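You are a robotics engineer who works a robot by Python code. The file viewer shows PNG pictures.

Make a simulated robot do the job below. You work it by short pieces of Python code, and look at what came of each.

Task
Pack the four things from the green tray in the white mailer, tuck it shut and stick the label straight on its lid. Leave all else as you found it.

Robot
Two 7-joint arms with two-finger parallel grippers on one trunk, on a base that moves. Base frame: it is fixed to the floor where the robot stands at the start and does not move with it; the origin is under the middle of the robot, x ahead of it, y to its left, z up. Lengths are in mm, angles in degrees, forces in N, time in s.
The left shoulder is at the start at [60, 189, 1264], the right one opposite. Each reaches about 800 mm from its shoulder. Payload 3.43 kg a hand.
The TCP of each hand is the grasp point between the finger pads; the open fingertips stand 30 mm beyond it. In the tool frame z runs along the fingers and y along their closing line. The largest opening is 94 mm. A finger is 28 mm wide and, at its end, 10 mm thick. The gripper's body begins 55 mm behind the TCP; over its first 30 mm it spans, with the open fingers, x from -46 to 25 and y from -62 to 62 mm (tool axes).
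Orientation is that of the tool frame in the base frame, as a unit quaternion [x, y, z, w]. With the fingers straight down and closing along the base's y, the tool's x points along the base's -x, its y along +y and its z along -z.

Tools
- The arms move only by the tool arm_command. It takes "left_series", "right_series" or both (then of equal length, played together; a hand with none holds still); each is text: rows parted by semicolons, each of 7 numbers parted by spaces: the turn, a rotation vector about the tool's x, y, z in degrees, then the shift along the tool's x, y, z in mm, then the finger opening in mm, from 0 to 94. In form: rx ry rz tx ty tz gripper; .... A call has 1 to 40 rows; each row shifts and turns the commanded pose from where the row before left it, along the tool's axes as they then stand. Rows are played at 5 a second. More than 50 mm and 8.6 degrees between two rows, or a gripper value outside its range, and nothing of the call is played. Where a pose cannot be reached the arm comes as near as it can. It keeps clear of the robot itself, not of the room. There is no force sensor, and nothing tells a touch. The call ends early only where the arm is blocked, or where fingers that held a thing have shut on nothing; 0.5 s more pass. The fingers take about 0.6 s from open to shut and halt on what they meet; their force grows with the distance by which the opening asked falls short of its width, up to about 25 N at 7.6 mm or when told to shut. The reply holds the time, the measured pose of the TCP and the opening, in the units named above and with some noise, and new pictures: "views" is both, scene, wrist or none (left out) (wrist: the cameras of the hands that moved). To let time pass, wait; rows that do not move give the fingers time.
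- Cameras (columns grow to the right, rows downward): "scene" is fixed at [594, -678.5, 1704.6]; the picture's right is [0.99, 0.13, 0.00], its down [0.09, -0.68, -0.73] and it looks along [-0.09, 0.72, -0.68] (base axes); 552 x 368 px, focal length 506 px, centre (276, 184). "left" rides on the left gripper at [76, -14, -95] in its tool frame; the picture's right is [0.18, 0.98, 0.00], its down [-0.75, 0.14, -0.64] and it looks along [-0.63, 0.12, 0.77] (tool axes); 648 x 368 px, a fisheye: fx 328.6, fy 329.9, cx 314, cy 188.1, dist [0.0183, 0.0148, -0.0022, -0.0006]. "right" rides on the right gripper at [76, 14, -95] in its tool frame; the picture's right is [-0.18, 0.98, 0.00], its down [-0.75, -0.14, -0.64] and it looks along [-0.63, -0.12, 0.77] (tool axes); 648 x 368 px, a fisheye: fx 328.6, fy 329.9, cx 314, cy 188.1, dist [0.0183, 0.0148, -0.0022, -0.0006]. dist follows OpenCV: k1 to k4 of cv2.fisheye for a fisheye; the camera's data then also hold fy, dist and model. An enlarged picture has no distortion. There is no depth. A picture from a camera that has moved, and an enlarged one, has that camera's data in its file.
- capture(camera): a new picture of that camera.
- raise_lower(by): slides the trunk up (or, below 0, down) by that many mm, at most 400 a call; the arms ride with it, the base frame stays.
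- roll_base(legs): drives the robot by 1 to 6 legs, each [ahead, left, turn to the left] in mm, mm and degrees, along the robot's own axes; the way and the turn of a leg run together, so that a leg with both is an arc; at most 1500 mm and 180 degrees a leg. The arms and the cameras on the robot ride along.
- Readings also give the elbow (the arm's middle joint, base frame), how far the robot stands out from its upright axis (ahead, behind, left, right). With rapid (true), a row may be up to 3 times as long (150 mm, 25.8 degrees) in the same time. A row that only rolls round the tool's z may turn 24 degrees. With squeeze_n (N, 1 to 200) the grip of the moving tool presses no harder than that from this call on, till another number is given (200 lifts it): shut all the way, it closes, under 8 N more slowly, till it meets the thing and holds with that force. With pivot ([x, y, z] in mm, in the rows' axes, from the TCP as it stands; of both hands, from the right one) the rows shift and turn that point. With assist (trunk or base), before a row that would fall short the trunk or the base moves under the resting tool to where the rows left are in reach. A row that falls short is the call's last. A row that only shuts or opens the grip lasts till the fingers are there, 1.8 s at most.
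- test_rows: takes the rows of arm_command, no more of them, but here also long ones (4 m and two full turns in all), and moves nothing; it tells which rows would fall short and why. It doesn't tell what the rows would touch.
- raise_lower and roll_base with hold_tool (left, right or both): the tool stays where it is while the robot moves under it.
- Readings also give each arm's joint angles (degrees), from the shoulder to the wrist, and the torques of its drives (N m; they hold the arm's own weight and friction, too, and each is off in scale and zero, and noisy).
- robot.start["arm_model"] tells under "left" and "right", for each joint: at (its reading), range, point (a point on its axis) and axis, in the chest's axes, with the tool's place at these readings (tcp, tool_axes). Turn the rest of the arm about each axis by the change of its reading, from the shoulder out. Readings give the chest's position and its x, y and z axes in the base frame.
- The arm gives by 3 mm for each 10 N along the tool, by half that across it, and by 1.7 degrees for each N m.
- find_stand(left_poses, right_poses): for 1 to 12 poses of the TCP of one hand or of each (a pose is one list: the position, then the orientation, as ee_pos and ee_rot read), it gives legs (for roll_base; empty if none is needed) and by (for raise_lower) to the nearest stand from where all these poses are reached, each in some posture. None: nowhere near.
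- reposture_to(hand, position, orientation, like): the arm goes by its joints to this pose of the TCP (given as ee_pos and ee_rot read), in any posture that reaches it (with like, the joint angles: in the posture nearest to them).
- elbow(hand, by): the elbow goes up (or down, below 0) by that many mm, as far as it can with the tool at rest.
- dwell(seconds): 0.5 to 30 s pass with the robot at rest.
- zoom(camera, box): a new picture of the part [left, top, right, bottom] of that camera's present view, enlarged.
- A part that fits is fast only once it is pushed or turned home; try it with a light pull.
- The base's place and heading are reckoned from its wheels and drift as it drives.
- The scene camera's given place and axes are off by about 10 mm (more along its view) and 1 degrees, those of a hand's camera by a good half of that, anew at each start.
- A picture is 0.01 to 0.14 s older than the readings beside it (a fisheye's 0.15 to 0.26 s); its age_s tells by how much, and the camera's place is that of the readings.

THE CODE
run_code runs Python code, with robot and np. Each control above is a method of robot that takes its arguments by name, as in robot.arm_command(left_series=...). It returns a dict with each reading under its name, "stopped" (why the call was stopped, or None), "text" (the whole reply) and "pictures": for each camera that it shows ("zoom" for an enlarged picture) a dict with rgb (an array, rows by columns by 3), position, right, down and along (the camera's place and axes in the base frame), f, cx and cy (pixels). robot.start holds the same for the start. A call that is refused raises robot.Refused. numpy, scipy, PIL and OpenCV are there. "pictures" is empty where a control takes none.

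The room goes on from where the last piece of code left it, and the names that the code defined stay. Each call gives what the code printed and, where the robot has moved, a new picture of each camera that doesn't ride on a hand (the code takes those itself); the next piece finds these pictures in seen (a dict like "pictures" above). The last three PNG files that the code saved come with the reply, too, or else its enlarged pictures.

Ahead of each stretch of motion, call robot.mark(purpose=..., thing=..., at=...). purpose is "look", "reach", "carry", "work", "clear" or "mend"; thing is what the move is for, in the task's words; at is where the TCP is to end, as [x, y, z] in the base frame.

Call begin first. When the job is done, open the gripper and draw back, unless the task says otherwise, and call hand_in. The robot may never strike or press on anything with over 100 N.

Request:
begin()

```text
The code runs in /workdir/runs/start0.
time: 0.0
left_ee_pos: [474.4, 248.2, 998.3]
left_ee_rot: [0.001, 1.0, 0.001, -0.001]
left_opening: 94.1
left_joint angles: [8.2, 40.1, 22.6, 89.5, 0.0, 27.8, -8.2]
left_joint torques: [0.57, -15.08, -8.75, -3.25, -0.02, 0.06, 0.07]
left_elbow: [315.9, 224.9, 1430.9]
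right_ee_pos: [334.7, -103.0, 996.7]
right_ee_rot: [-0.001, 1.0, 0.0, -0.001]
right_opening: 94.3
right_joint angles: [-17.4, 24.7, 31.7, 116.4, -0.1, 7.1, 17.5]
right_joint torques: [0.43, -14.87, -9.09, -1.21, 0.07, 0.05, 0.05]
right_elbow: [269.5, -122.0, 1466.9]
trunk travel left (down, up): [-836.0, 154.0]
robot x, y, heading: [-2.7, -3.7, 0.1]
stands out: [521.0, 230.0, 310.0, 270.0]
chest position: [2.8, 0.7, 1263.6]
chest axes: [[1.0, 0.0, -0.0018], [0.0, 1.0, -0.0005], [0.0018, 0.0005, 1.0]]
at 0 s; pictures: scene
```

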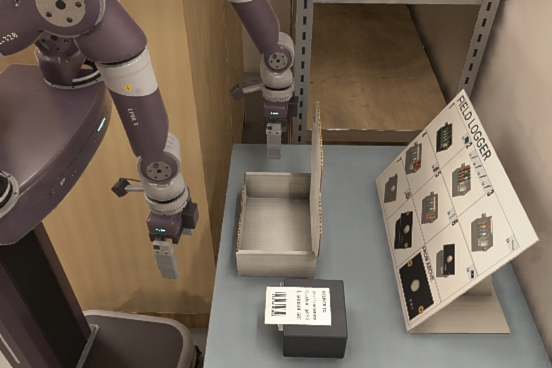

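```python
import cv2, json
from PIL import Image
def save(p,name,s=1):
    im=Image.fromarray(p['rgb'])
    if s!=1: im=im.resize((int(im.width*s),int(im.height*s)),Image.LANCZOS)
    im.save(name)
print(robot.start.keys())
print(robot.start['arm_model'])
P0={}
for c in ['scene','left','right']:
    r=robot.capture(camera=c); P0[c]=r['pictures'][c]
    save(P0[c],c+'.png',2)
    print({k:v for k,v in P0[c].items() if k!='rgb'})
```

```text
dict_keys(['stopped', 'text', 'time', 'left_ee_pos', 'left_ee_rot', 'left_opening', 'left_joint angles', 'left_joint torques', 'left_elbow', 'right_ee_pos', 'right_ee_rot', 'right_opening', 'right_joint angles', 'right_joint torques', 'right_elbow', 'trunk travel left (down, up)', 'robot x, y, heading', 'stands out', 'chest position', 'chest axes', 'pictures', 'arm_model'])
{'left': {'at': [8.16, 40.11, 22.55, 89.45, 0.01, 27.85, -8.17], 'range': [[-129.0, 129.0], [-18.0, 155.0], [-26.0, 95.0], [2.0, 147.0], [-164.0, 164.0], [-115.0, 55.0], [-172.0, 172.0]], 'point': [[57.9, 188.3, -99.4], [57.7, 188.2, 0.6], [158.7, 202.7, 122.2], [314.0, 225.0, 164.6], [384.5, 235.1, 104.5], [470.0, 247.4, -57.9], [470.2, 247.4, -127.9]], 'axis': [[-0.0018, -0.0005, 1.0], [-0.142, 0.9899, 0.0002], [-0.142, 0.9899, 0.0002], [-0.142, 0.9899, 0.0002], [-0.4646, -0.0669, 0.883], [-0.1421, 0.9898, 0.0002], [-0.0025, -0.0005, 1.0]], 'slides': [False, False, False, False, False, False, False], 'tcp': [470.5, 247.5, -262.9], 'tool_axes': [[-1.0, 0.0, -0.0025], [0.0, 1.0, 0.0005], [0.0025, 0.0005, -1.0]]}, 'right': {'at': [-17.45, 24.66, 31.73, 116.44, -0.08, 7.12, 17.52], 'range': [[-129.0, 129.0], [-18.0, 155.0], [-26.0, 95.0], [2.0, 147.0], [-164.0, 164.0], [-115.0, 55.0], [-172.0, 172.0]], 'point': [[57.9, -189.4, -99.6], [57.7, -189.4, 0.4], [120.6, -169.6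, 144.8], [265.0, -124.3, 204.1], [308.3, -110.7, 122.6], [330.5, -103.7, -59.8], [330.7, -103.7, -129.8]], 'axis': [[0.0018, 0.0005, -1.0], [-0.2998, 0.954, -0.0001], [-0.2998, 0.954, -0.0001], [-0.2998, 0.954, -0.0001], [0.1208, 0.0379, -0.992], [-0.3012, 0.9536, -0.0003], [0.0026, 0.0005, -1.0]], 'slides': [False, False, False, False, False, False, False], 'tcp': [331.0, -103.6, -264.8], 'tool_axes': [[-1.0, -0.0002, -0.0026], [-0.0002, 1.0, 0.0005], [0.0026, 0.0005, -1.0]]}}
{'position': array([ 594. , -678.5, 1704.6]), 'right': array([0.9919, 0.1268, 0.    ]), 'down': array([ 0.0865, -0.6771, -0.7308]), 'along': array([-0.0926,  0.7249, -0.6826]), 'f': 505.5, 'cx': 276.0, 'cy': 184.0, 'age_s': 0.05}
{'position': array([ 398.7,  234.4, 1094. ]), 'right': array([-1.832e-01,  9.831e-01,  1.000e-04]), 'down': array([0.7555, 0.1407, 0.6398]), 'along': array([ 0.629 ,  0.1172, -0.7686]), 'f': 328.6, 'cx': 314.0, 'cy': 188.1, 'fy': 329.9, 'dist': array([ 0.0183,  0.0148, -0.0022, -0.0006]), 'model': 'fisheye', 'age_s': 0.215}
{'position': array([ 258.8,  -88.1, 1091.7]), 'right': array([ 0.1838,  0.9829, -0.002 ]), 'down': array([ 0.7537, -0.1396,  0.6422]), 'along': array([ 0.6309, -0.1195, -0.7665]), 'f': 328.6, 'cx': 314.0, 'cy': 188.1, 'fy': 329.9, 'dist': array([ 0.0183,  0.0148, -0.0022, -0.0006]), 'model': 'fisheye', 'age_s': 0.18}
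at 0 s; pictures: scene.png, left.png, right.png
```

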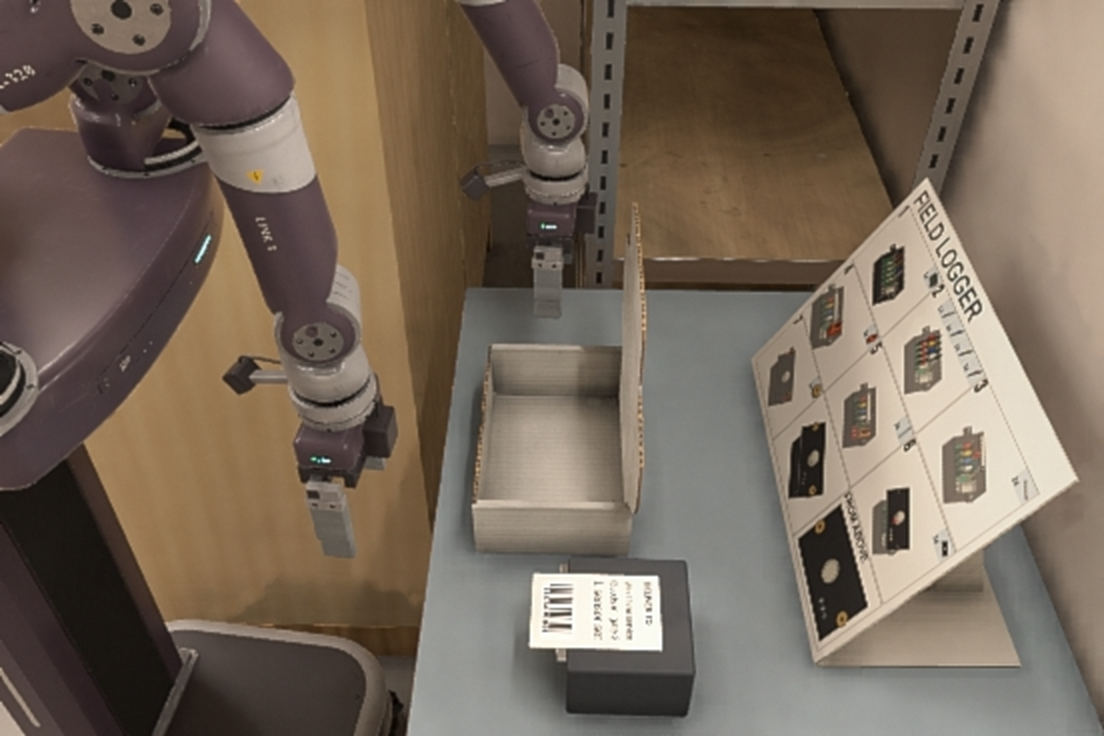

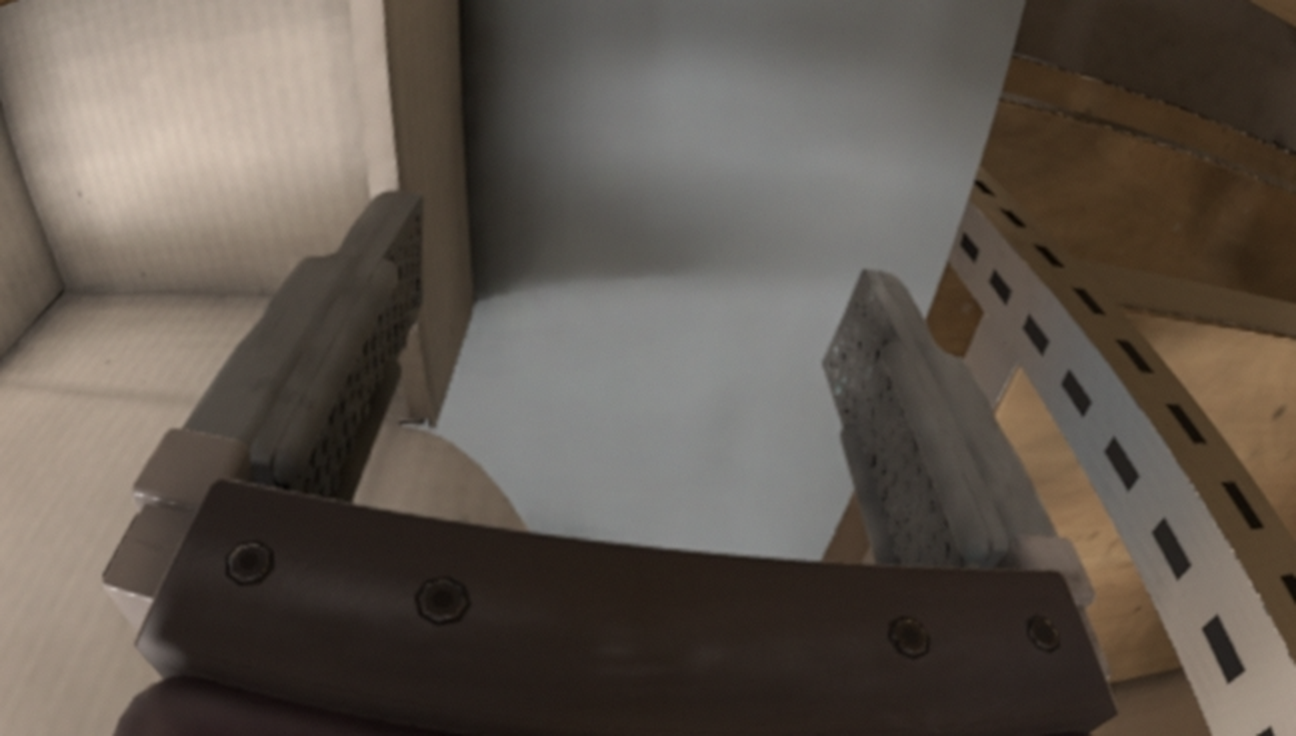

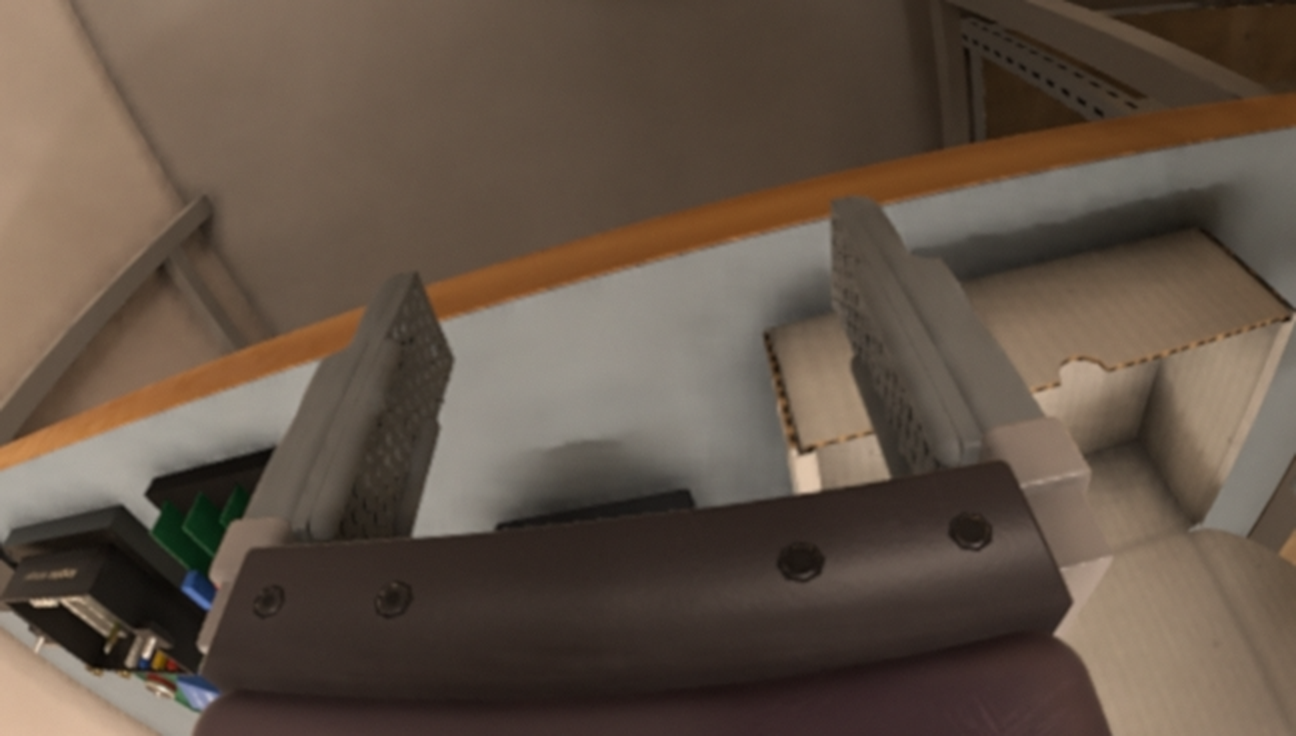

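```python
def Z(cam,box,name=None,rot=False):
    r=robot.zoom(camera=cam,box=box); p=r['pictures']['zoom']
    if name:
        im=Image.fromarray(p['rgb'])
        if rot: im=im.rotate(180)
        im.save(name)
    return p
z1=Z('scene',[200,90,400,290],'a.png'); print(z1['rgb'].shape,{k:v for k,v in z1.items() if k!='rgb'})
z2=Z('right',[0,168,200,368],'b.png',True)
z3=Z('scene',[240,260,380,368],'c.png')
```

```text
(368, 552, 3) {'position': array([ 594. , -678.5, 1704.6]), 'right': array([0.9919, 0.1268, 0.    ]), 'down': array([ 0.0865, -0.6771, -0.7308]), 'along': array([-0.0926,  0.7249, -0.6826]), 'f': 930.2, 'cx': 231.8, 'cy': 173.0, 'age_s': 0.05}
at 0 s; pictures: a.png, b.png, c.png
```

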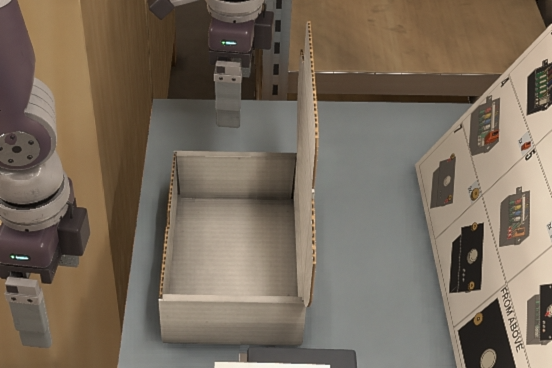

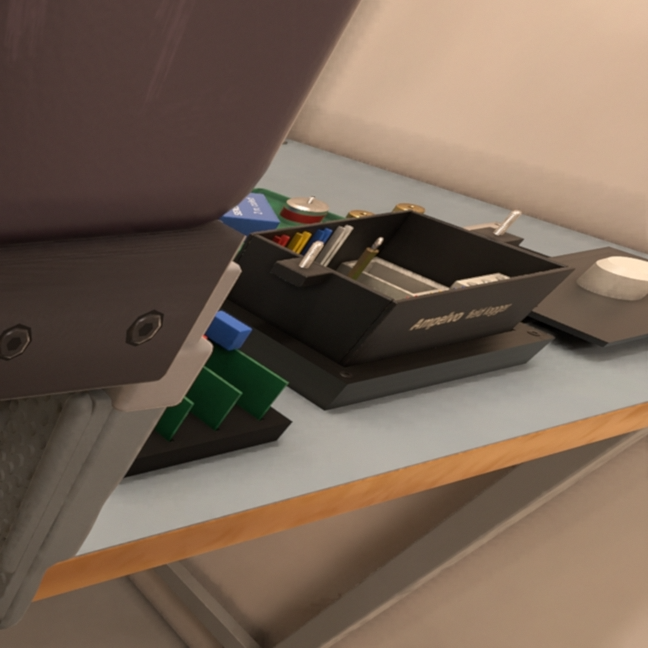

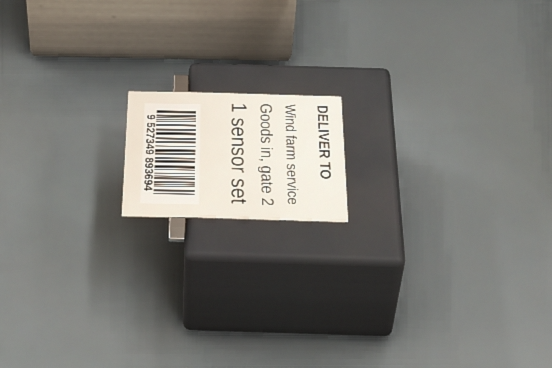

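```python
z4=Z('right',[55,315,125,368],'a.png',True);print({k:v for k,v in z4.items() if k!='rgb'})
z5=Z('scene',[225,165,335,285],'b.png')
z6=Z('right',[370,100,648,368],'c.png',True)
for n in 'b': Image.open(n+'.png').resize((1104,736),Image.LANCZOS).save(n+'.png')
```

```text
{'position': array([ 258.8,  -88.1, 1091.7]), 'right': array([ 0.1838,  0.9829, -0.002 ]), 'down': array([ 0.7537, -0.1396,  0.6422]), 'along': array([ 0.6309, -0.1195, -0.7665]), 'f': 1487.6, 'cx': 1656.1, 'cy': -586.0, 'age_s': 0.18}
at 0 s; pictures: a.png, c.png, b.png
```

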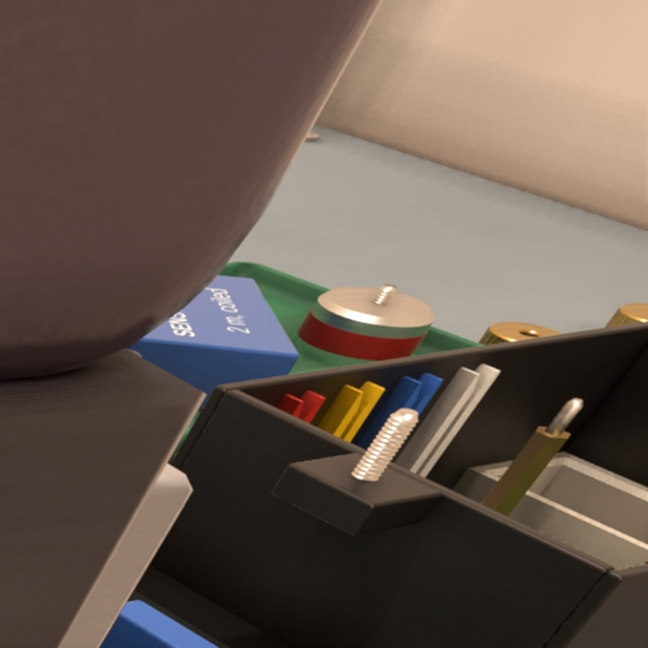

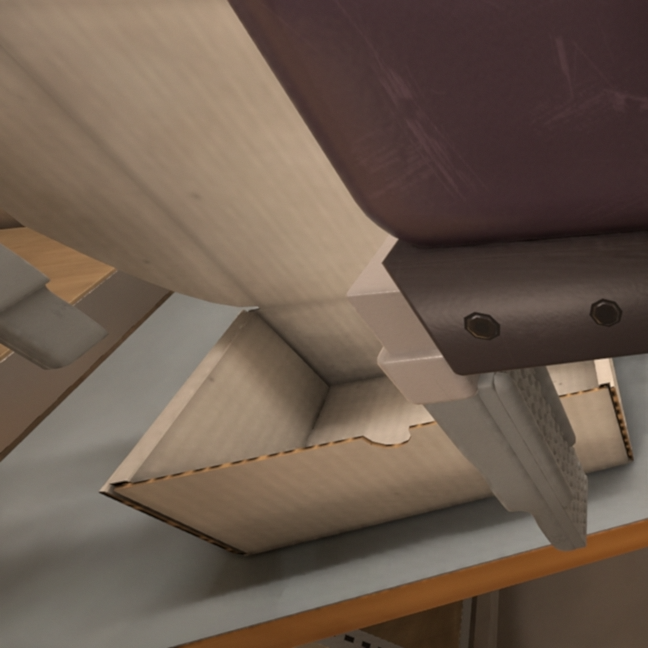

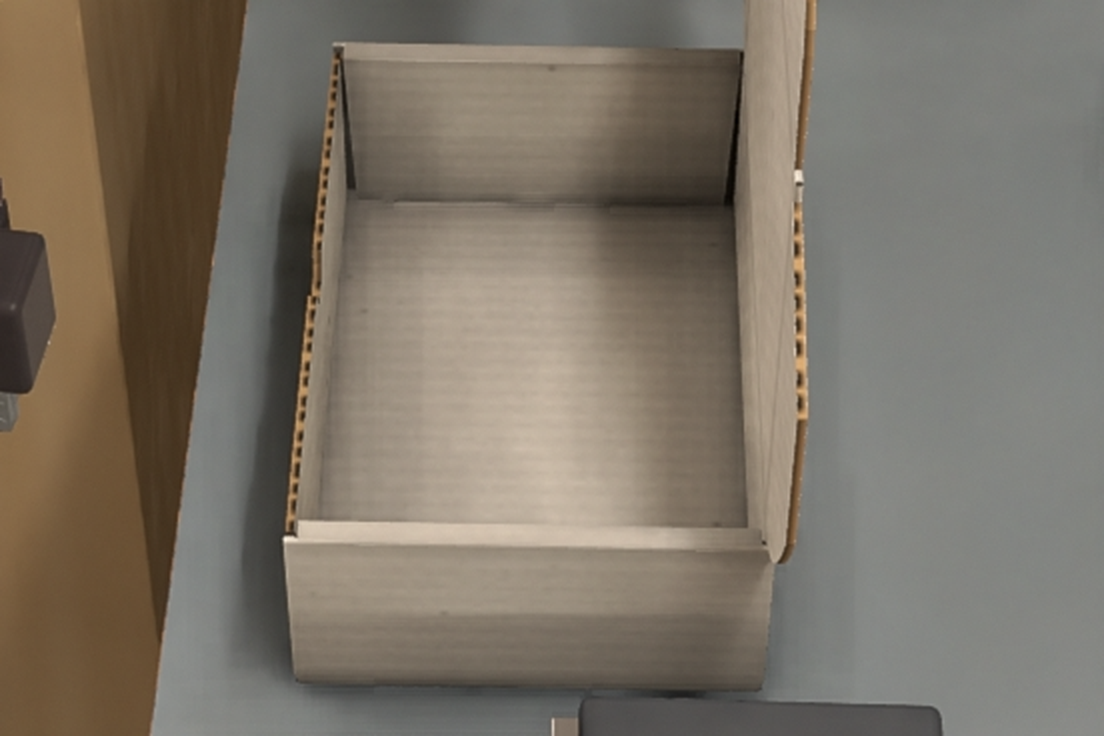

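```python
z7=Z('scene',[265,90,365,190],'a.png')
z8=Z('scene',[265,170,365,270],'b.png')
for n in 'ab': Image.open(n+'.png').resize((1104,736),Image.LANCZOS).save(n+'.png')
z9=Z('left',[0,0,330,330],'c.png',True)
```

```text
at 0 s; pictures: a.png, b.png, c.png
```

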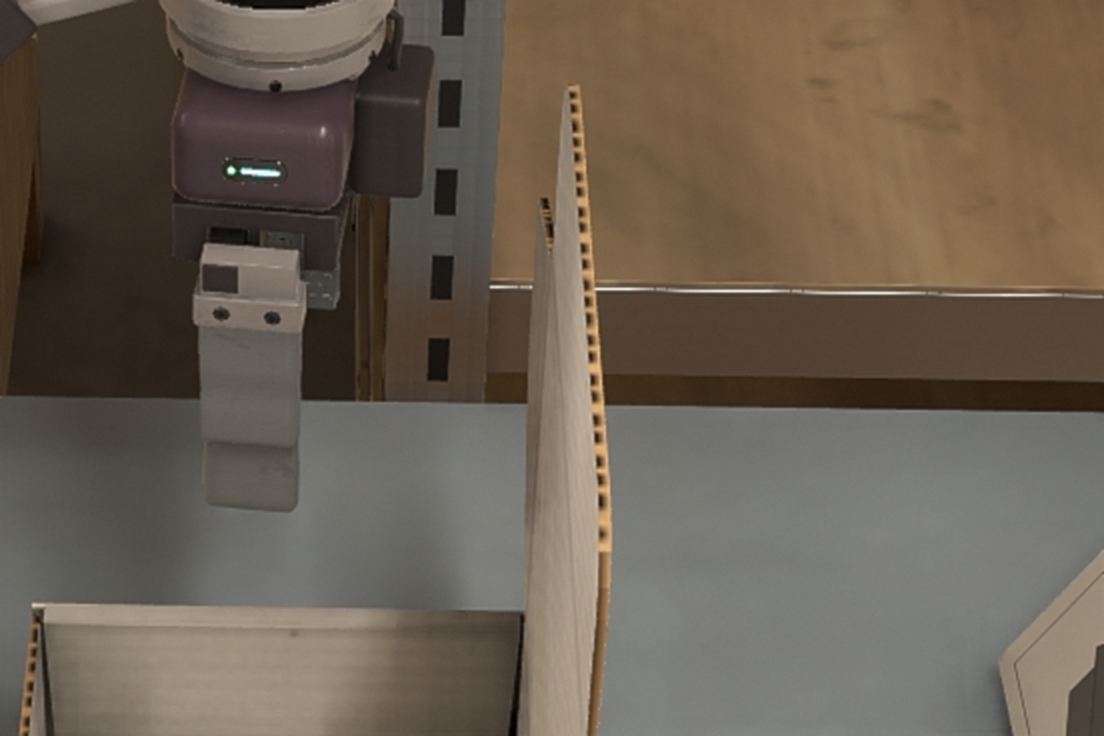

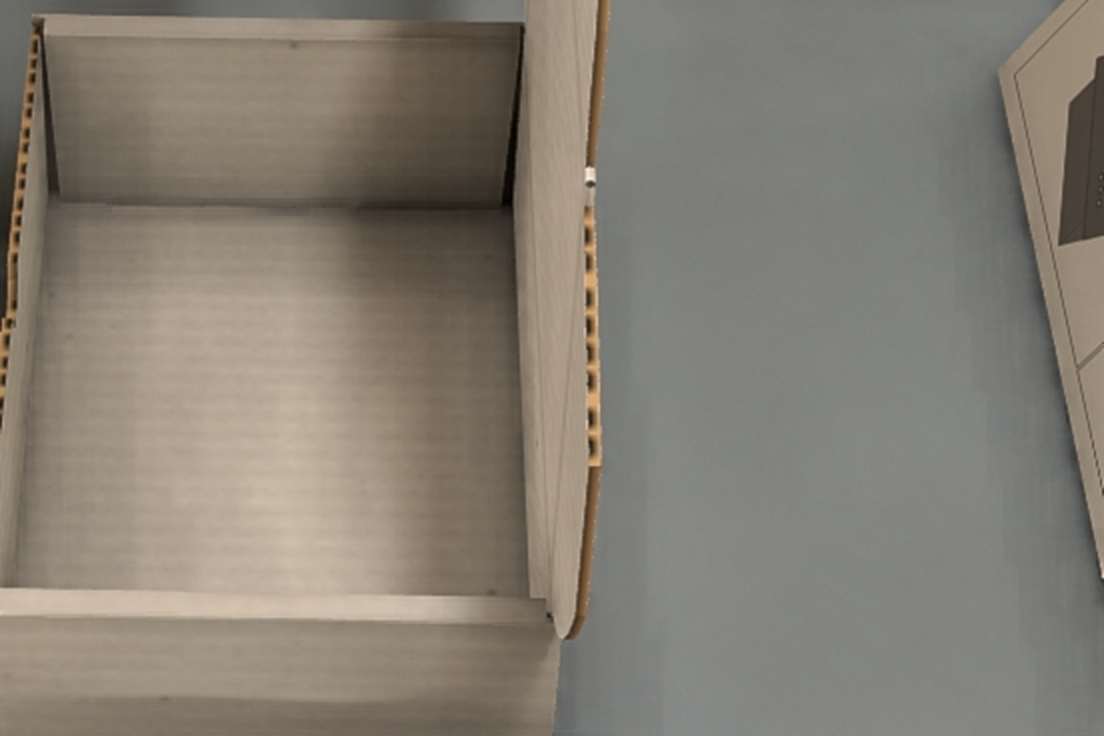

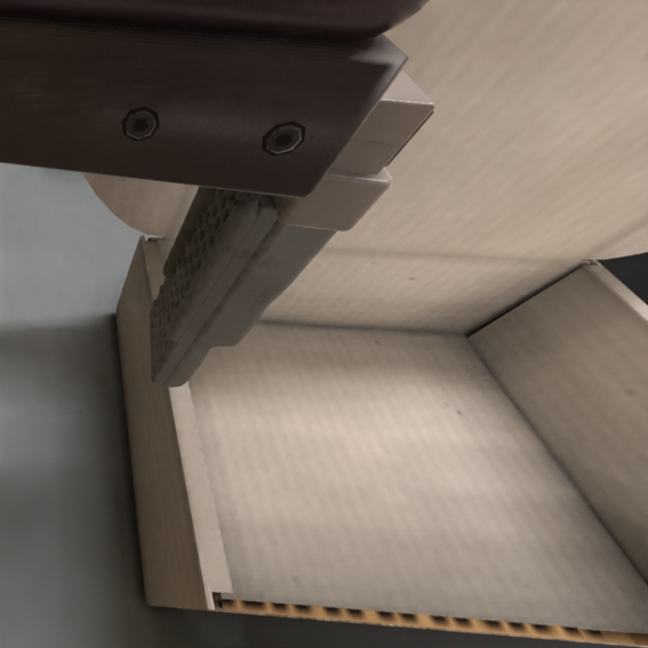

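```python
from scipy.spatial.transform import Rotation as Rot, Slerp
np.set_printoptions(precision=1,suppress=True,linewidth=150)
def ray(p,u,v,s=1,rot=False):
    u=(u+0.5)/s-0.5; v=(v+0.5)/s-0.5
    if rot: h,w=p['rgb'].shape[:2]; u=w-1-u; v=h-1-v
    x=(u-p['cx'])/p['f']; y=(v-p['cy'])/p.get('fy',p['f'])
    if p.get('model')=='fisheye':
        td=np.hypot(x,y); k=p['dist']; t=td
        for _ in range(20): t=td/(1+k[0]*t**2+k[1]*t**4+k[2]*t**6+k[3]*t**8)
        d=np.sin(t)*(x*p['right']+y*p['down'])/max(td,1e-9)+np.cos(t)*p['along']
    else: d=x*p['right']+y*p['down']+p['along']
    return np.array(p['position'],float),d/np.linalg.norm(d)
def tri(*rs):
    A=np.zeros((3,3));b=np.zeros(3)
    for o,d in rs:
        M=np.eye(3)-np.outer(d,d);A+=M;b+=M@o
    X=np.linalg.solve(A,b)
    return X,np.array([np.linalg.norm(np.cross(X-o,d)) for o,d in rs])
def onz(r,z,ax=2):
    o,d=r; return o+d*(z-o[ax])/d[ax]
def proj(p,X,s=1,rot=False):
    X=np.atleast_2d(X)-p['position']; x=X@p['right'];y=X@p['down'];z=X@p['along']
    if p.get('model')=='fisheye':
        r=np.hypot(x,y);t=np.arctan2(r,z);k=p['dist'];td=t*(1+k[0]*t**2+k[1]*t**4+k[2]*t**6+k[3]*t**8)
        x=x/r*td;y=y/r*td
    else: x=x/z;y=y/z
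    u=x*p['f']+p['cx'];v=y*p.get('fy',p['f'])+p['cy']
    if rot: h,w=p['rgb'].shape[:2]; u=w-1-u; v=h-1-v
    return np.c_[(u+.5)*s-.5,(v+.5)*s-.5]
S=lambda u,v:ray(z5,u,v,2); R_=lambda u,v:ray(z6,u,v,1,True); L_=lambda u,v:ray(z9,u,v,1,True)
print('FLT',tri(S(335,44),R_(100,492),L_(210,609)))
print('FLB',tri(R_(247,555),L_(147,604)))
print('FRT',tri(S(285,538),R_(614,385)))
print('FRB',tri(S(295,682),R_(634,459)))
print('BLT',tri(S(747,50),R_(245,310),L_(143,238)))
print('BRT',tri(S(770,546),L_(597,261)))
print('inner BLB',tri(S(733,205),R_(329,386)))
# scene check with left finger tip
print(proj(z7,[[474.4-14,248.2-57,968.3],[474.4+14,248.2-57,968.3]],2))
```

```text
FLT (array([409.3, 175.6, 928.9]), array([2.5, 0.2, 2.6]))
FLB (array([408.9, 175.6, 853.5]), array([2.2, 2.2]))
FRT (array([437. , -61.5, 930.5]), array([0.1, 0.1]))
FRB (array([437.2, -62.4, 857.2]), array([1.1, 1.1]))
BLT (array([566.5, 193.9, 928.1]), array([1. , 1.1, 2. ]))
BRT (array([591.6, -45.8, 931.9]), array([0.9, 0.9]))
inner BLB (array([564.2, 187.1, 853.4]), array([0.9, 0.9]))
[[193.3 489.8]
 [283.5 497.2]]
at 0 s; pictures: none, as the robot has not moved
```

```python
TZ=855
for n,(u,v),z in [('tray corner',(240,265),870),('red top',(375,305),875),('blue near',(296,355),885),('blue far',(255,280),885),('tray edge',(480,345),870),('case corner',(222,388),925)]:
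    print(n,onz(ray(z4,u,v,1,True),z))
for n,(u,v),z in [('plate near',(328,408),855),('plate r',(535,360),855),('pcb rack',(276,440),855),('case top',(395,300),925),('case top',(410,211),925),('case top',(572,267),925)]:
    print(n,onz(ray(z2,u,v,1,True),z))
a=onz(ray(z3,184,331),TZ);b=onz(ray(z3,391,336),TZ);print('disp',a,b)
t=onz(ray(z3,184,255),a[1],1);print(t)
for u,v in [(187,62),(390,68),(404,260),(128,91),(341,96),(348,222),(121,216),(174,75),(169,236)]: print(onz(ray(z3,u,v),t[2]))
sc=P0['scene']
for u,v in [(467,289),(410,735),(815,665),(1019,665),(752,360),(1100,735),(552,736),(800,736)]: print((u,v),onz(ray(sc,u,v,2),TZ))
print(onz(ray(sc,1078,480,2),-190,1))
```

```text
tray corner [ 876.7 -749.9  870. ]
red top [ 812.5 -755.5  875. ]
blue near [ 748.9 -658.4  885. ]
blue far [ 818.9 -698.8  885. ]
tray edge [ 780.5 -778.4  870. ]
case corner [ 636.7 -509.9  925. ]
plate near [ 507.4 -519.4  855. ]
plate r [ 532.  -732.1  855. ]
pcb rack [ 482.8 -456.1  855. ]
case top [ 525.4 -525.5  925. ]
case top [ 654.2 -672.   925. ]
case top [ 544.2 -690.7  925. ]
disp [ 549.2 -227.9  855. ] [ 657.8 -216.9  855. ]
[ 548.5 -227.9  931.1]
[ 536.4 -111.   931.1]
[ 646.9 -100.9  931.1]
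[ 657.3 -216.8  931.1]
[ 507.  -134.   931.1]
[ 621.3 -122.7  931.1]
[ 628.7 -199.   931.1]
[ 514.2 -210.1  931.1]
[ 530.4 -120.5  931.1]
[ 539.7 -218.3  931.1]
(467, 289) [344.9 364.5 855. ]
(410, 735) [ 413.7 -264.6  855. ]
(815, 665) [ 774.3 -148.8  855. ]
(1019, 665) [ 963.9 -124.5  855. ]
(752, 360) [722.6 270.5 855. ]
(1100, 735) [1020.7 -187.   855. ]
(552, 736) [ 538.8 -249.6  855. ]
(800, 736) [ 756.8 -221.7  855. ]
[ 889. -190. 1184.]
at 0 s; pictures: none, as the robot has not moved
```

```python
za=Z('right',[0,0,330,250],'a.png',True)
zb=Z('right',[330,0,648,200],'b.png',True)
zc=Z('scene',[0,200,260,368],'c.png')
for z in (200,250,300): print(onz(ray(sc,388,700,2),z),onz(ray(sc,300,632,2),z))
AM=robot.start['arm_model']
def fk(hand,q,full=False):
    m=AM[hand];R=np.eye(3);t=np.zeros(3);pts=[]
    for i in range(7):
        a=np.array(m['axis'][i]);a=a/np.linalg.norm(a);p=np.array(m['point'][i])
        pts.append(R@p+t)
        Ri=Rot.from_rotvec(a*np.radians(q[i]-m['at'][i])).as_matrix()
        t=R@(p-Ri@p)+t;R=R@Ri
    P=R@np.array(m['tcp'])+t;Rt=R@np.array(m['tool_axes']).T
    return (P,Rt,np.array(pts)) if full else (P,Rt)
from scipy.optimize import least_squares
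def ik(hand,P,R,base=(0,0,0),cz=1264,q0=None):
    Rb=Rot.from_euler('z',base[2],degrees=True).as_matrix()
    Pl=Rb.T@(np.array(P,float)-[base[0],base[1],cz])-[5,0,0];Rl=Rb.T@R
    rg=np.array(AM[hand]['range']);q0=np.clip(AM[hand]['at'] if q0 is None else q0,rg[:,0]+1,rg[:,1]-1)
    def f(q):
        p,r=fk(hand,q);return np.r_[p-Pl,200*Rot.from_matrix(r@Rl.T).as_rotvec(),0.02*(q-q0)]
    s=least_squares(f,q0,bounds=(rg[:,0],rg[:,1]))
    return s.x,np.linalg.norm(s.fun[:3]),np.degrees(np.linalg.norm(s.fun[3:6])/200)
RD=np.diag([-1.,1,-1])
def ori(yaw=0,pitch=0,roll=0,spin=0):
    # yaw about z; pitch>0 fingers lean forward; roll>0 fingers lean to the left; spin about fingers (as yaw)
    return (Rot.from_euler('ZYX',[yaw,-pitch,roll],degrees=True)*Rot.from_euler('z',spin,degrees=True)).as_matrix()@RD
Q=lambda R:list(Rot.from_matrix(R).as_quat())
for P,R in [((800,-740,885),ori(6)),((780,-600,885),ori(6)),((495,120,895),ori(6.5))]:
    for b in [(220,-270,0),(230,-290,10),(200,-280,20)]:
        print(P,b,ik('right',P,R,b))
print(robot.find_stand(right_poses=[[800,-740,885]+Q(ori(6)),[495,120,895]+Q(ori(6.5))])['text'])
```

```text
[225.9 108.3 200. ] [ 46.3 212.  200. ]
[238.1  82.1 250. ] [ 64.5 182.5 250. ]
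[250.4  56.  300. ] [ 82.7 152.9 300. ]
(800, -740, 885) (220, -270, 0) (array([ 28.5, 101.3, -12.3,  32.2,  -0.1,  55. , -34.4]), np.float64(10.438823945756932), np.float64(3.8423185984165036))
(800, -740, 885) (230, -290, 10) (array([ 40. ,  89.4,  -1. ,  41.3,  -0.1,  50.3, -35.9]), np.float64(0.042642528991745025), np.float64(0.013612860240183235))
(800, -740, 885) (200, -280, 20) (array([ 52.5,  98.9, -11.9,  37.3,  -0.1,  55. , -38.5]), np.float64(1.8104962140993264), np.float64(0.7341187153682104))
(780, -600, 885) (220, -270, 0) (array([ 15.8,  78.6,   6.4,  55.2,  -0.1,  39.8, -21.7]), np.float64(0.02153499377188014), np.float64(0.007457203798019431))
(780, -600, 885) (230, -290, 10) (array([ 26.5,  69.1,  13.4,  67.7,  -0.1,  29.8, -22.3]), np.float64(0.01332813595639631), np.float64(0.005554351557016108))
(780, -600, 885) (200, -280, 20) (array([ 39.7,  71.1,  11.9,  65.1,  -0.2,  32. , -25.6]), np.float64(0.014904204173288764), np.float64(0.006056754920211044))
(495, 120, 895) (220, -270, 0) (array([-69.9, 102. , -12.3,  28.1,   0.1,  55. ,  63.4]), np.float64(21.73015226778724), np.float64(7.269781279521698))
(495, 120, 895) (230, -290, 10) (array([-63.8, 101.4, -12.3,  29.6,   0.1,  55. ,  67.3]), np.float64(18.393033061189527), np.float64(6.384075081659446))
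(495, 120, 895) (200, -280, 20) (array([-52.9,  98.8, -12.2,  35.6,   0.1,  55. ,  66.4]), np.float64(7.219792427031735), np.float64(2.8494071489342616))
legs: [[300.0, -225.0, 0.0], [0.0, 0.0, 30.0]]
by: -100.0
at 0 s; pictures: scene, a.png, b.png, c.png
```

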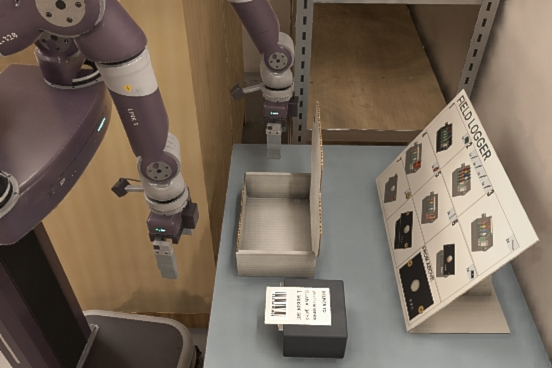

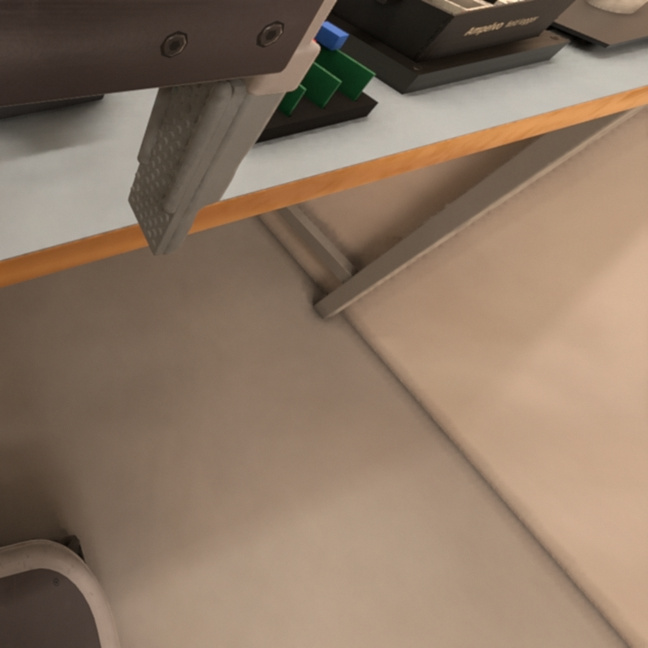

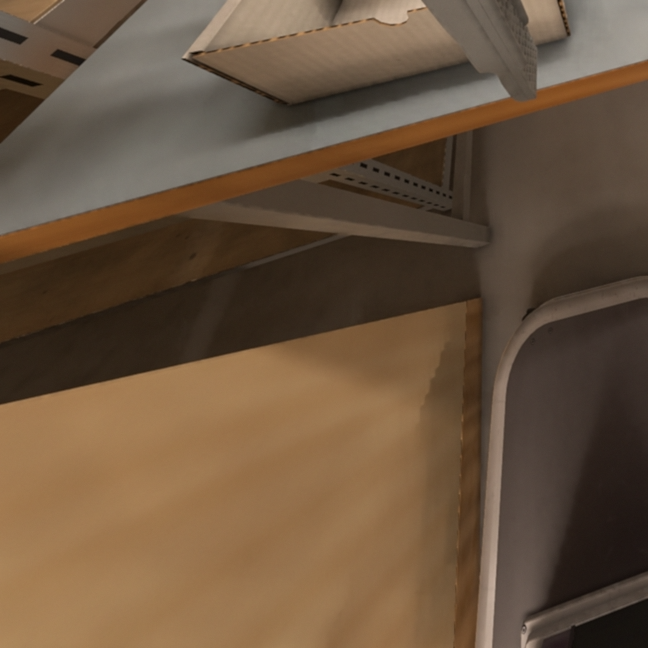

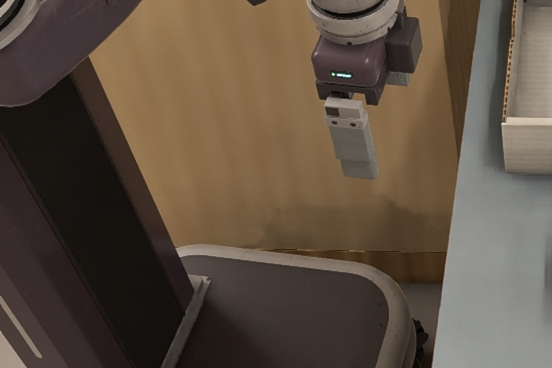

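```python
print('cab corner',onz(ray(zb,481,298,1,True),0),onz(ray(zb,478,600,1,True),0),onz(ray(zc,440,286),0))
print('left leg',onz(ray(zb,490,237,1,True),0),'right leg',onz(ray(za,320,312,1,True),0),'wall',onz(ray(za,620,640,1,True),0))
print('base corner',tri(ray(zb,530,315,1,True),ray(zc,395,275)))
for u,v,y in [(222,220,0),(205,250,0),(160,380,-100),(70,462,-200),(110,35,-240),(140,160,-240)]: print(onz(ray(sc,u,v,2),y,1))
# lid
O=np.array([501.1,65.5,0]);yaw=6.6;U=np.array([np.cos(np.radians(yaw)),np.sin(np.radians(yaw)),0]);V=np.array([-U[1],U[0],0]);EZ=np.array([0,0,1.])
def tob(X): X=np.array(X)-O;return np.array([X@U,X@V,X[2]])
def B(u,v,z): return O+u*U+v*V+z*EZ
def onpl(r,p,n): o,d=r;return o+d*((p-o)@n)/(d@n)
for n,r in [('tuck top far',ray(z7,574,87,2)),('tuck top near',ray(z7,604,550,2)),('dust far top',ray(z7,544,200,2)),('crease near',ray(z8,591,180,2)),('dust near top in',ray(z8,590,208,2)),('dust near top out',ray(z8,595,465,2))]:
    print(n,[tob(onpl(r,B(0,v,0),V)) for v in ((80,110,170) if 'far' in n else (-80,-110,-170))])
print(tri(ray(z6,0,222,1,True),ray(z7,535,260,2)))
```

```text
cab corner [259.7 318.9   0. ] [-152.4  269.6    0. ] [207. 301.   0.]
left leg [391.  310.7   0. ] right leg [  551.6 -1016.      0. ] wall [ -110.4 -1146.2     0. ]
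base corner (array([223.2,  96. , 370.4]), array([1.7, 1.7]))
[ 221.7    0.  1206.1]
[ 198.3    0.  1172.1]
[ 181.2 -100.  1106.2]
[ 150.3 -200.  1108.1]
[ 321.3 -240.  1487.7]
[ 316.1 -240.  1417.7]
tuck top far [array([  78.6,   80. , 1149.6]), array([  81.2,  110. , 1129.5]), array([  86.3,  170. , 1089.4])]
tuck top near [array([  79.2,  -80. , 1126.1]), array([  76., -110., 1152.]), array([  69.5, -170. , 1203.9])]
dust far top [array([  72.5,   80. , 1113.1]), array([  74.9,  110. , 1091.7]), array([  79.6,  170. , 1049. ])]
crease near [array([  80.5,  -80. , 1053.6]), array([  77.2, -110. , 1082.8]), array([  70.6, -170. , 1141.1])]
dust near top in [array([  80.8,  -80. , 1043.8]), array([  77.5, -110. , 1073.4]), array([  70.8, -170. , 1132.6])]
dust near top out [array([ 88. , -80. , 946.2]), array([  84.3, -110. ,  980.1]), array([  77. , -170. , 1048.1])]
(array([561.1, 267.6, 999.1]), array([8.5, 8.5]))
at 0 s; pictures: none, as the robot has not moved
```

```python
ST=robot.start
CMD={h:[np.array(ST[h+'_ee_pos'],float),Rot.from_quat(ST[h+'_ee_rot']).as_matrix(),94.] for h in('left','right')}
def meas(h,r=None):
    r=r or ST;return np.array(r[h+'_ee_pos'],float),Rot.from_quat(r[h+'_ee_rot']).as_matrix()
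def dense(start,wps,blend):
    W=[start]+[[np.array(w[0],float),w[1],w[2] if len(w)>2 else None] for w in wps]
    for i in range(1,len(W)):
        if W[i][1] is None: W[i][1]=W[i-1][1]
        if W[i][2] is None: W[i][2]=W[i-1][2]
    s=[0]
    for a,b in zip(W,W[1:]): s.append(s[-1]+max(np.linalg.norm(b[0]-a[0]),np.degrees(Rot.from_matrix(a[1].T@b[1]).magnitude())*50/8.6,0.5))
    n=max(int(s[-1]),4)+1;t=np.linspace(0,s[-1],n)
    P=np.c_[[np.interp(t,s,[w[0][k] for w in W]) for k in range(3)]].T
    q=Slerp(s,Rot.from_matrix([w[1] for w in W]))(np.clip(t,0,s[-1])).as_quat()
    for i in range(1,n):
        if q[i]@q[i-1]<0:q[i]*=-1
    G=np.interp(t,s,[w[2] for w in W]);X=np.c_[P,q]
    k=int(min(blend,(s[1]-s[0])*0.95,(s[-1]-s[-2])*0.95))
    if k>=1 and len(W)>2:
        Xp=np.r_[2*X[0]-X[k:0:-1],X,2*X[-1]-X[-2:-k-2:-1]]
        X=np.c_[[np.convolve(Xp[:,j],np.ones(2*k+1)/(2*k+1),'valid') for j in range(7)]].T
    return t,X,G
def prof(n):
    w=np.ones(n)
    if n>=4: w[0]=w[-1]=0.4;w[1]=w[-2]=0.8
    return np.cumsum(w)/w.sum()
def nrows(L,v):
    n=1
    while L*np.diff(np.r_[0,prof(n)]).max()>v:n+=1
    return n
def sample(d,n):
    t,X,G=d;s=prof(n)*t[-1];Y=np.c_[[np.interp(s,t,X[:,j]) for j in range(7)]].T
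    return [[y[:3],Rot.from_quat(y[3:]).as_matrix(),g] for y,g in zip(Y,np.interp(s,t,G))]
def rows(start,poses):
    out=[];p,R=start[:2]
    for p2,R2,g in poses:
        out.append(' '.join('%.3f'%x for x in [*Rot.from_matrix(R.T@R2).as_rotvec(degrees=True),*(R.T@(p2-p)),np.clip(g,0,94)]));p,R=p2,R2
    return '; '.join(out)
def report(hs=('left','right')):
    for h in hs:
        p,R=meas(h);print(h,'pos',p,'err',p-CMD[h][0],'rot err',Rot.from_matrix(R@CMD[h][1].T).as_rotvec(degrees=True),'open',ST[h+'_opening'],'q',ST[h+'_joint angles'])
    print('t',ST['time'],'stopped',ST['stopped'],'chest',ST['chest position'],'base',ST['robot x, y, heading'])
def play(PS,test=False,**kw):
    global ST
    a={h+'_series':rows(CMD[h],PS[h]) for h in PS}
    if test: print(robot.test_rows(**a)['text']);return PS
    ST=robot.arm_command(**a,**kw)
    for h in PS: CMD[h]=list(PS[h][-1])
    report(PS.keys())
    if ST['stopped']:
        print(ST['text'])
        for h in PS: CMD[h][:2]=meas(h)
        raise RuntimeError('stopped')
    return PS
def go(left=None,right=None,v=45,blend=35,test=False,n=None,**kw):
    D={h:dense(CMD[h],w,blend) for h,w in(('left',left),('right',right)) if w}
    n=n or max(nrows(d[0][-1],v) for d in D.values())
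    return play({h:sample(D[h],n) for h in D},test,**kw)
def grip(h,g,**kw): return play({h:[[CMD[h][0],CMD[h][1],g]]},**kw)
def cap(c,name=None,s=2):
    p=robot.capture(camera=c)['pictures'][c]
    if name:
        im=Image.fromarray(p['rgb']);im=im.resize((im.width*s,im.height*s),Image.LANCZOS)
        (im if c=='scene' else im.rotate(180)).save(name)
    return p
mark=lambda pu,th,at:robot.mark(purpose=pu,thing=th,at=[float(x) for x in at])
tgt=(480,-470,1110)
mark('reach','things in the green tray',tgt)
go(right=[(tgt,ori(-25,15))])
r1=cap('right','a.png')
```

```text
right pos [ 479.4 -470.8 1112. ] err [-0.6 -0.8  2. ] rot err [-0.1  0.1 -0.2] open 94.3 q [35.1, 34.8, 13.0, 86.2, 5.0, 31.2, -13.9]
t 3.3 stopped None chest [2.6, -0.9, 1262.4] base [-2.7, -3.7, 0.1]
at 3 s; pictures: scene, a.png
```

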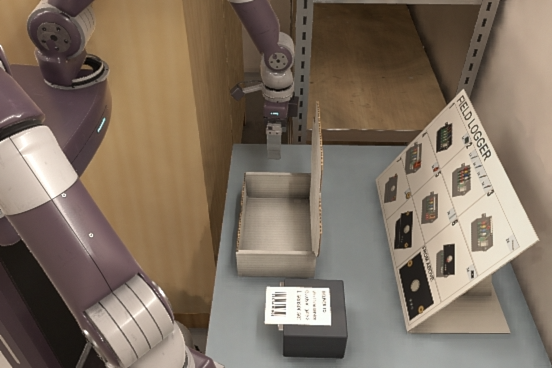

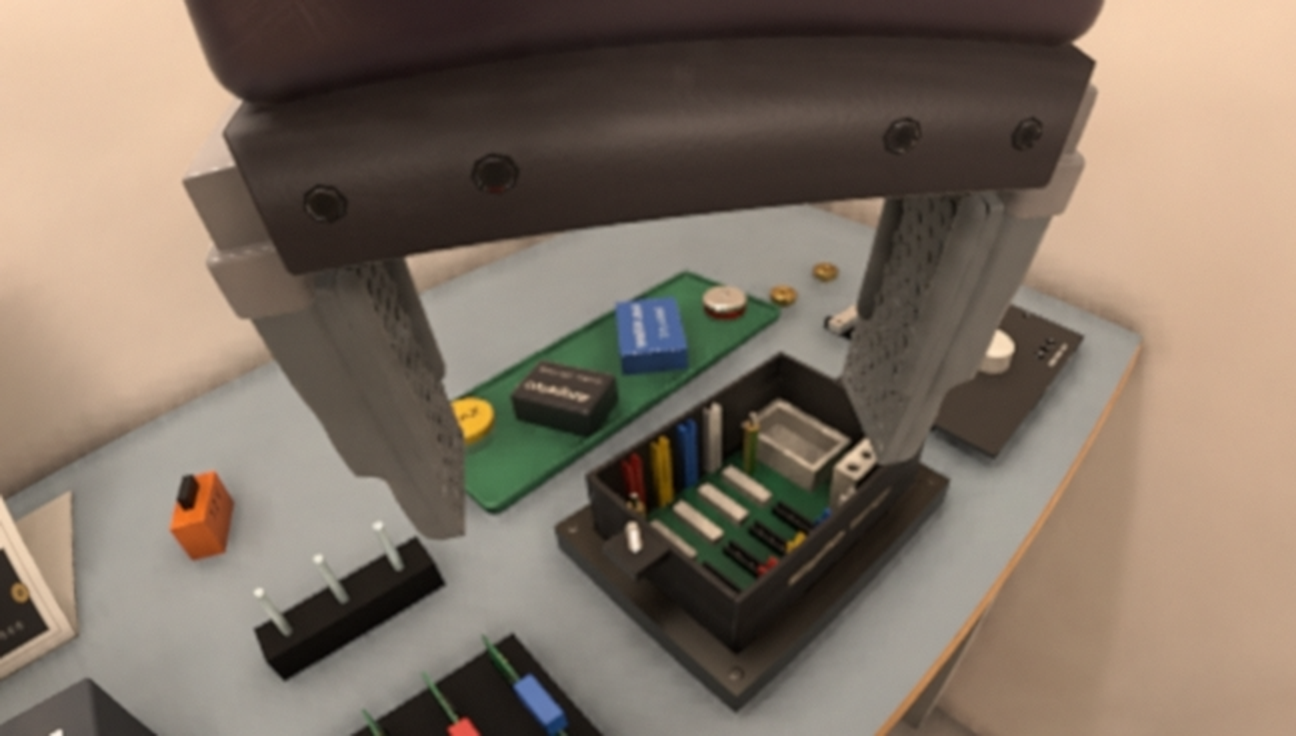

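```python
def ZR(cam,cx,cy,w,name=None):
    # centre and width in the rotated, 2x picture
    u=648-cx/2;v=368-cy/2;h=w/4
    u=np.clip(u,h,648-h);v=np.clip(v,min(h,184),max(368-h,184))
    return Z(cam,[int(u-h),int(max(v-h,0)),int(u+h),int(min(v+h,368))],name,True)
t1=ZR('right',700,330,220,'a.png')
t2=ZR('right',530,420,220,'b.png')
RR=lambda p,u,v:ray(p,u,v,1,True)
RF=lambda p,u,v:ray(p,u,v,2,True)
```

```text
at 3 s; pictures: a.png, b.png
```

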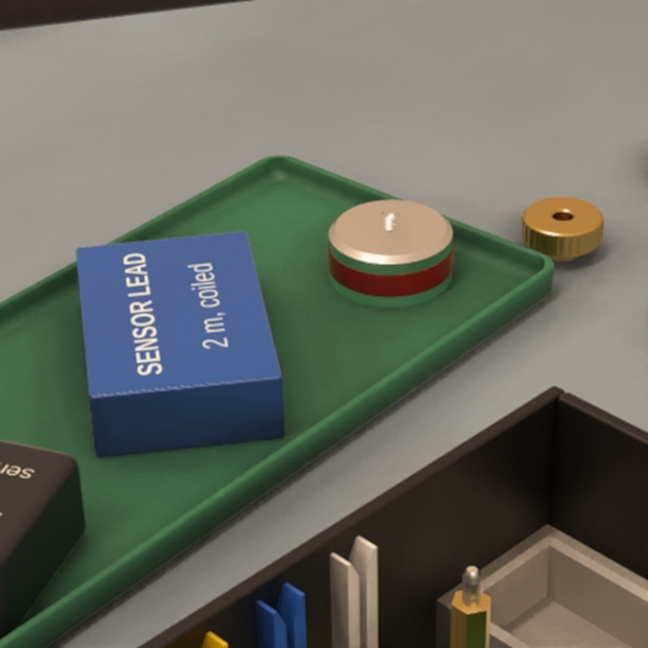

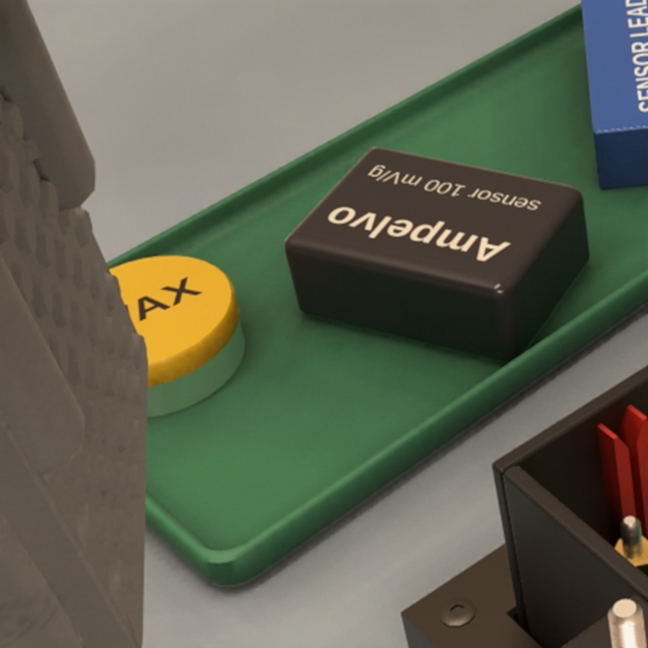

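```python
print('stud',tri(RR(t1,390,213),RR(z4,389,287)))
print('blue near',tri(RR(t1,281,378),RR(z4,297,356)),tri(RR(t1,248,232),RR(z4,255,279)))
print('tray corner',tri(RR(t1,277,156),RR(z4,238,263)))
print('case',tri(RR(t1,558,388),RR(z2,410,211)))
def vert(rb,rt,z0):
    b=onz(rb,z0);X,e=tri(rt,(b,EZ));return b,X[2]
print(vert(RR(t1,283,437),RR(t1,281,378),857),vert(RR(t1,97,456),RR(t1,90,396),857))
print(vert(RR(t2,301,311),RR(t2,285,243),857))
def rect(p,pts,z):
    X=np.array([onz(RR(p,*a),z) for a in pts]);e=np.roll(X,-1,0)-X
    print('centre',X.mean(0),'len',np.linalg.norm(e,axis=1),'ang',np.degrees(np.arctan2(e[:,1],e[:,0])));return X
rect(t1,[(281,378),(248,232),(77,248),(90,396)],882)
rect(t2,[(503,293),(585,188),(373,146),(283,243)],885)
rect(t1,[(329,233),(390,264),(453,233),(391,201)],875)
rect(t2,[(95,310),(170,358),(237,300),(165,255)],875)
print([onz(RF(r1,*a),863) for a in [(495,510),(781,312),(688,272)]])
```

```text
stud (array([ 815.7, -762.2,  879.1]), array([1.2, 1.2]))
blue near (array([ 764.5, -679.1,  876.9]), array([1.4, 1.4])) (array([ 838.2, -721.1,  877.3]), array([1.2, 1.2]))
tray corner (array([ 904.1, -780.3,  859.2]), array([2.3, 2.3]))
case (array([ 667.6, -693.5,  918.6]), array([1., 1.]))
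(array([ 761.3, -678.2,  857. ]), np.float64(878.0485145131383)) (array([ 788. , -630.2,  857. ]), np.float64(878.4363948924206))
(array([ 792.2, -532.2,  857. ]), np.float64(881.6522123682159))
centre [ 806.6 -671.8  882. ] len [84.1 54.9 83.7 54.4] ang [ -29.6   60.7  150.8 -119.7]
centre [ 772.9 -569.4  885. ] len [48.5 68.5 48.1 67.5] ang [ -58.1   33.5  123.1 -146.8]
centre [ 809.6 -758.8  875. ] len [28.  28.1 29.4 29.2] ang [-174.3  -85.9    3.5   96.9]
centre [ 796.  -497.9  875. ] len [33.  26.  32.6 26.5] ang [-164.1  -64.5   14.8  114.6]
[array([ 705.2, -477.4,  863. ]), array([ 767.8, -795. ,  863. ]), array([ 886.9, -775.5,  863. ])]
at 3 s; pictures: none, as the robot has not moved
```

```python
bA=(205,-302,35)
for cz in (1264,1230):
  for P,R in [((818,-768,885),ori(-20)),((818,-768,990),ori(-20)),(B(15,57,888),ori(6.6)),(B(10,57,1000),ori(6.6)),(B(5,-170,1000),ori(6.6)),(B(60,-400,1000),ori(0))]:
    print(cz,np.array(P),*ik('right',P,R,bA,cz))
print(ik('left',*meas('left'),bA))
```

```text
1264 [ 818 -768  885] [ 72.5  99.5 -12.1  36.2  -0.1  55.  -17.4] 3.7500554424420853 1.492164586113063
1264 [ 818 -768  990] [ 72.4  80.9 -12.1  54.7  -0.1  55.  -17.4] 2.978587180405172 1.5326743134630048
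1264 [509.4 123.8 888. ] [-40.2  98.2 -11.8  38.1   0.1  55.   68.5] 1.3521108156660462 0.554858681272588
1264 [ 504.5  123.3 1000. ] [-40.6  78.4 -11.8  57.8   0.1  55.   69. ] 1.4163865347926283 0.7483543298811841
1264 [ 525.6 -102.8 1000. ] [-28.2  33.   25.6 103.4   0.1  18.1  56.5] 0.003964809741375792 0.005111236703810674
1264 [ 606.7 -325.  1000. ] [ 13.3  21.7  34.  120.9  -0.8   3.4  22.5] 0.002424791168477008 0.0024296571211491866
1230 [ 818 -768  885] [ 72.5  93.1 -12.   42.9  -0.1  55.  -17.4] 2.3244587510100025 1.0356359607770043
1230 [ 818 -768  990] [ 72.4  75.5 -12.2  59.3  -0.1  55.  -17.4] 4.439885146802893 2.3792544510823483
1230 [509.4 123.8 888. ] [-40.2  91.2 -10.6  44.2   0.1  55.   68.5] 0.374834839782699 0.16697182253074885
1230 [ 504.5  123.3 1000. ] [-40.6  73.2 -12.1  62.3   0.1  55.   69. ] 3.179826795381334 1.7414452652867878
1230 [ 525.6 -102.8 1000. ] [-28.2  28.1  23.8 105.6   0.1  22.5  56.6] 0.003924875227776142 0.004364119457540364
1230 [ 606.7 -325.  1000. ] [ 13.3  16.2  30.6 124.3  -0.3   9.1  22. ] 0.002646367074726082 0.00037381084040948953
(array([ 12.9,  52.6,  15. ,  73. ,  -0.3,  39.4, -47.8]), np.float64(0.004589766647778825), np.float64(0.0029870804883526366))
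at 3 s; pictures: none, as the robot has not moved
```

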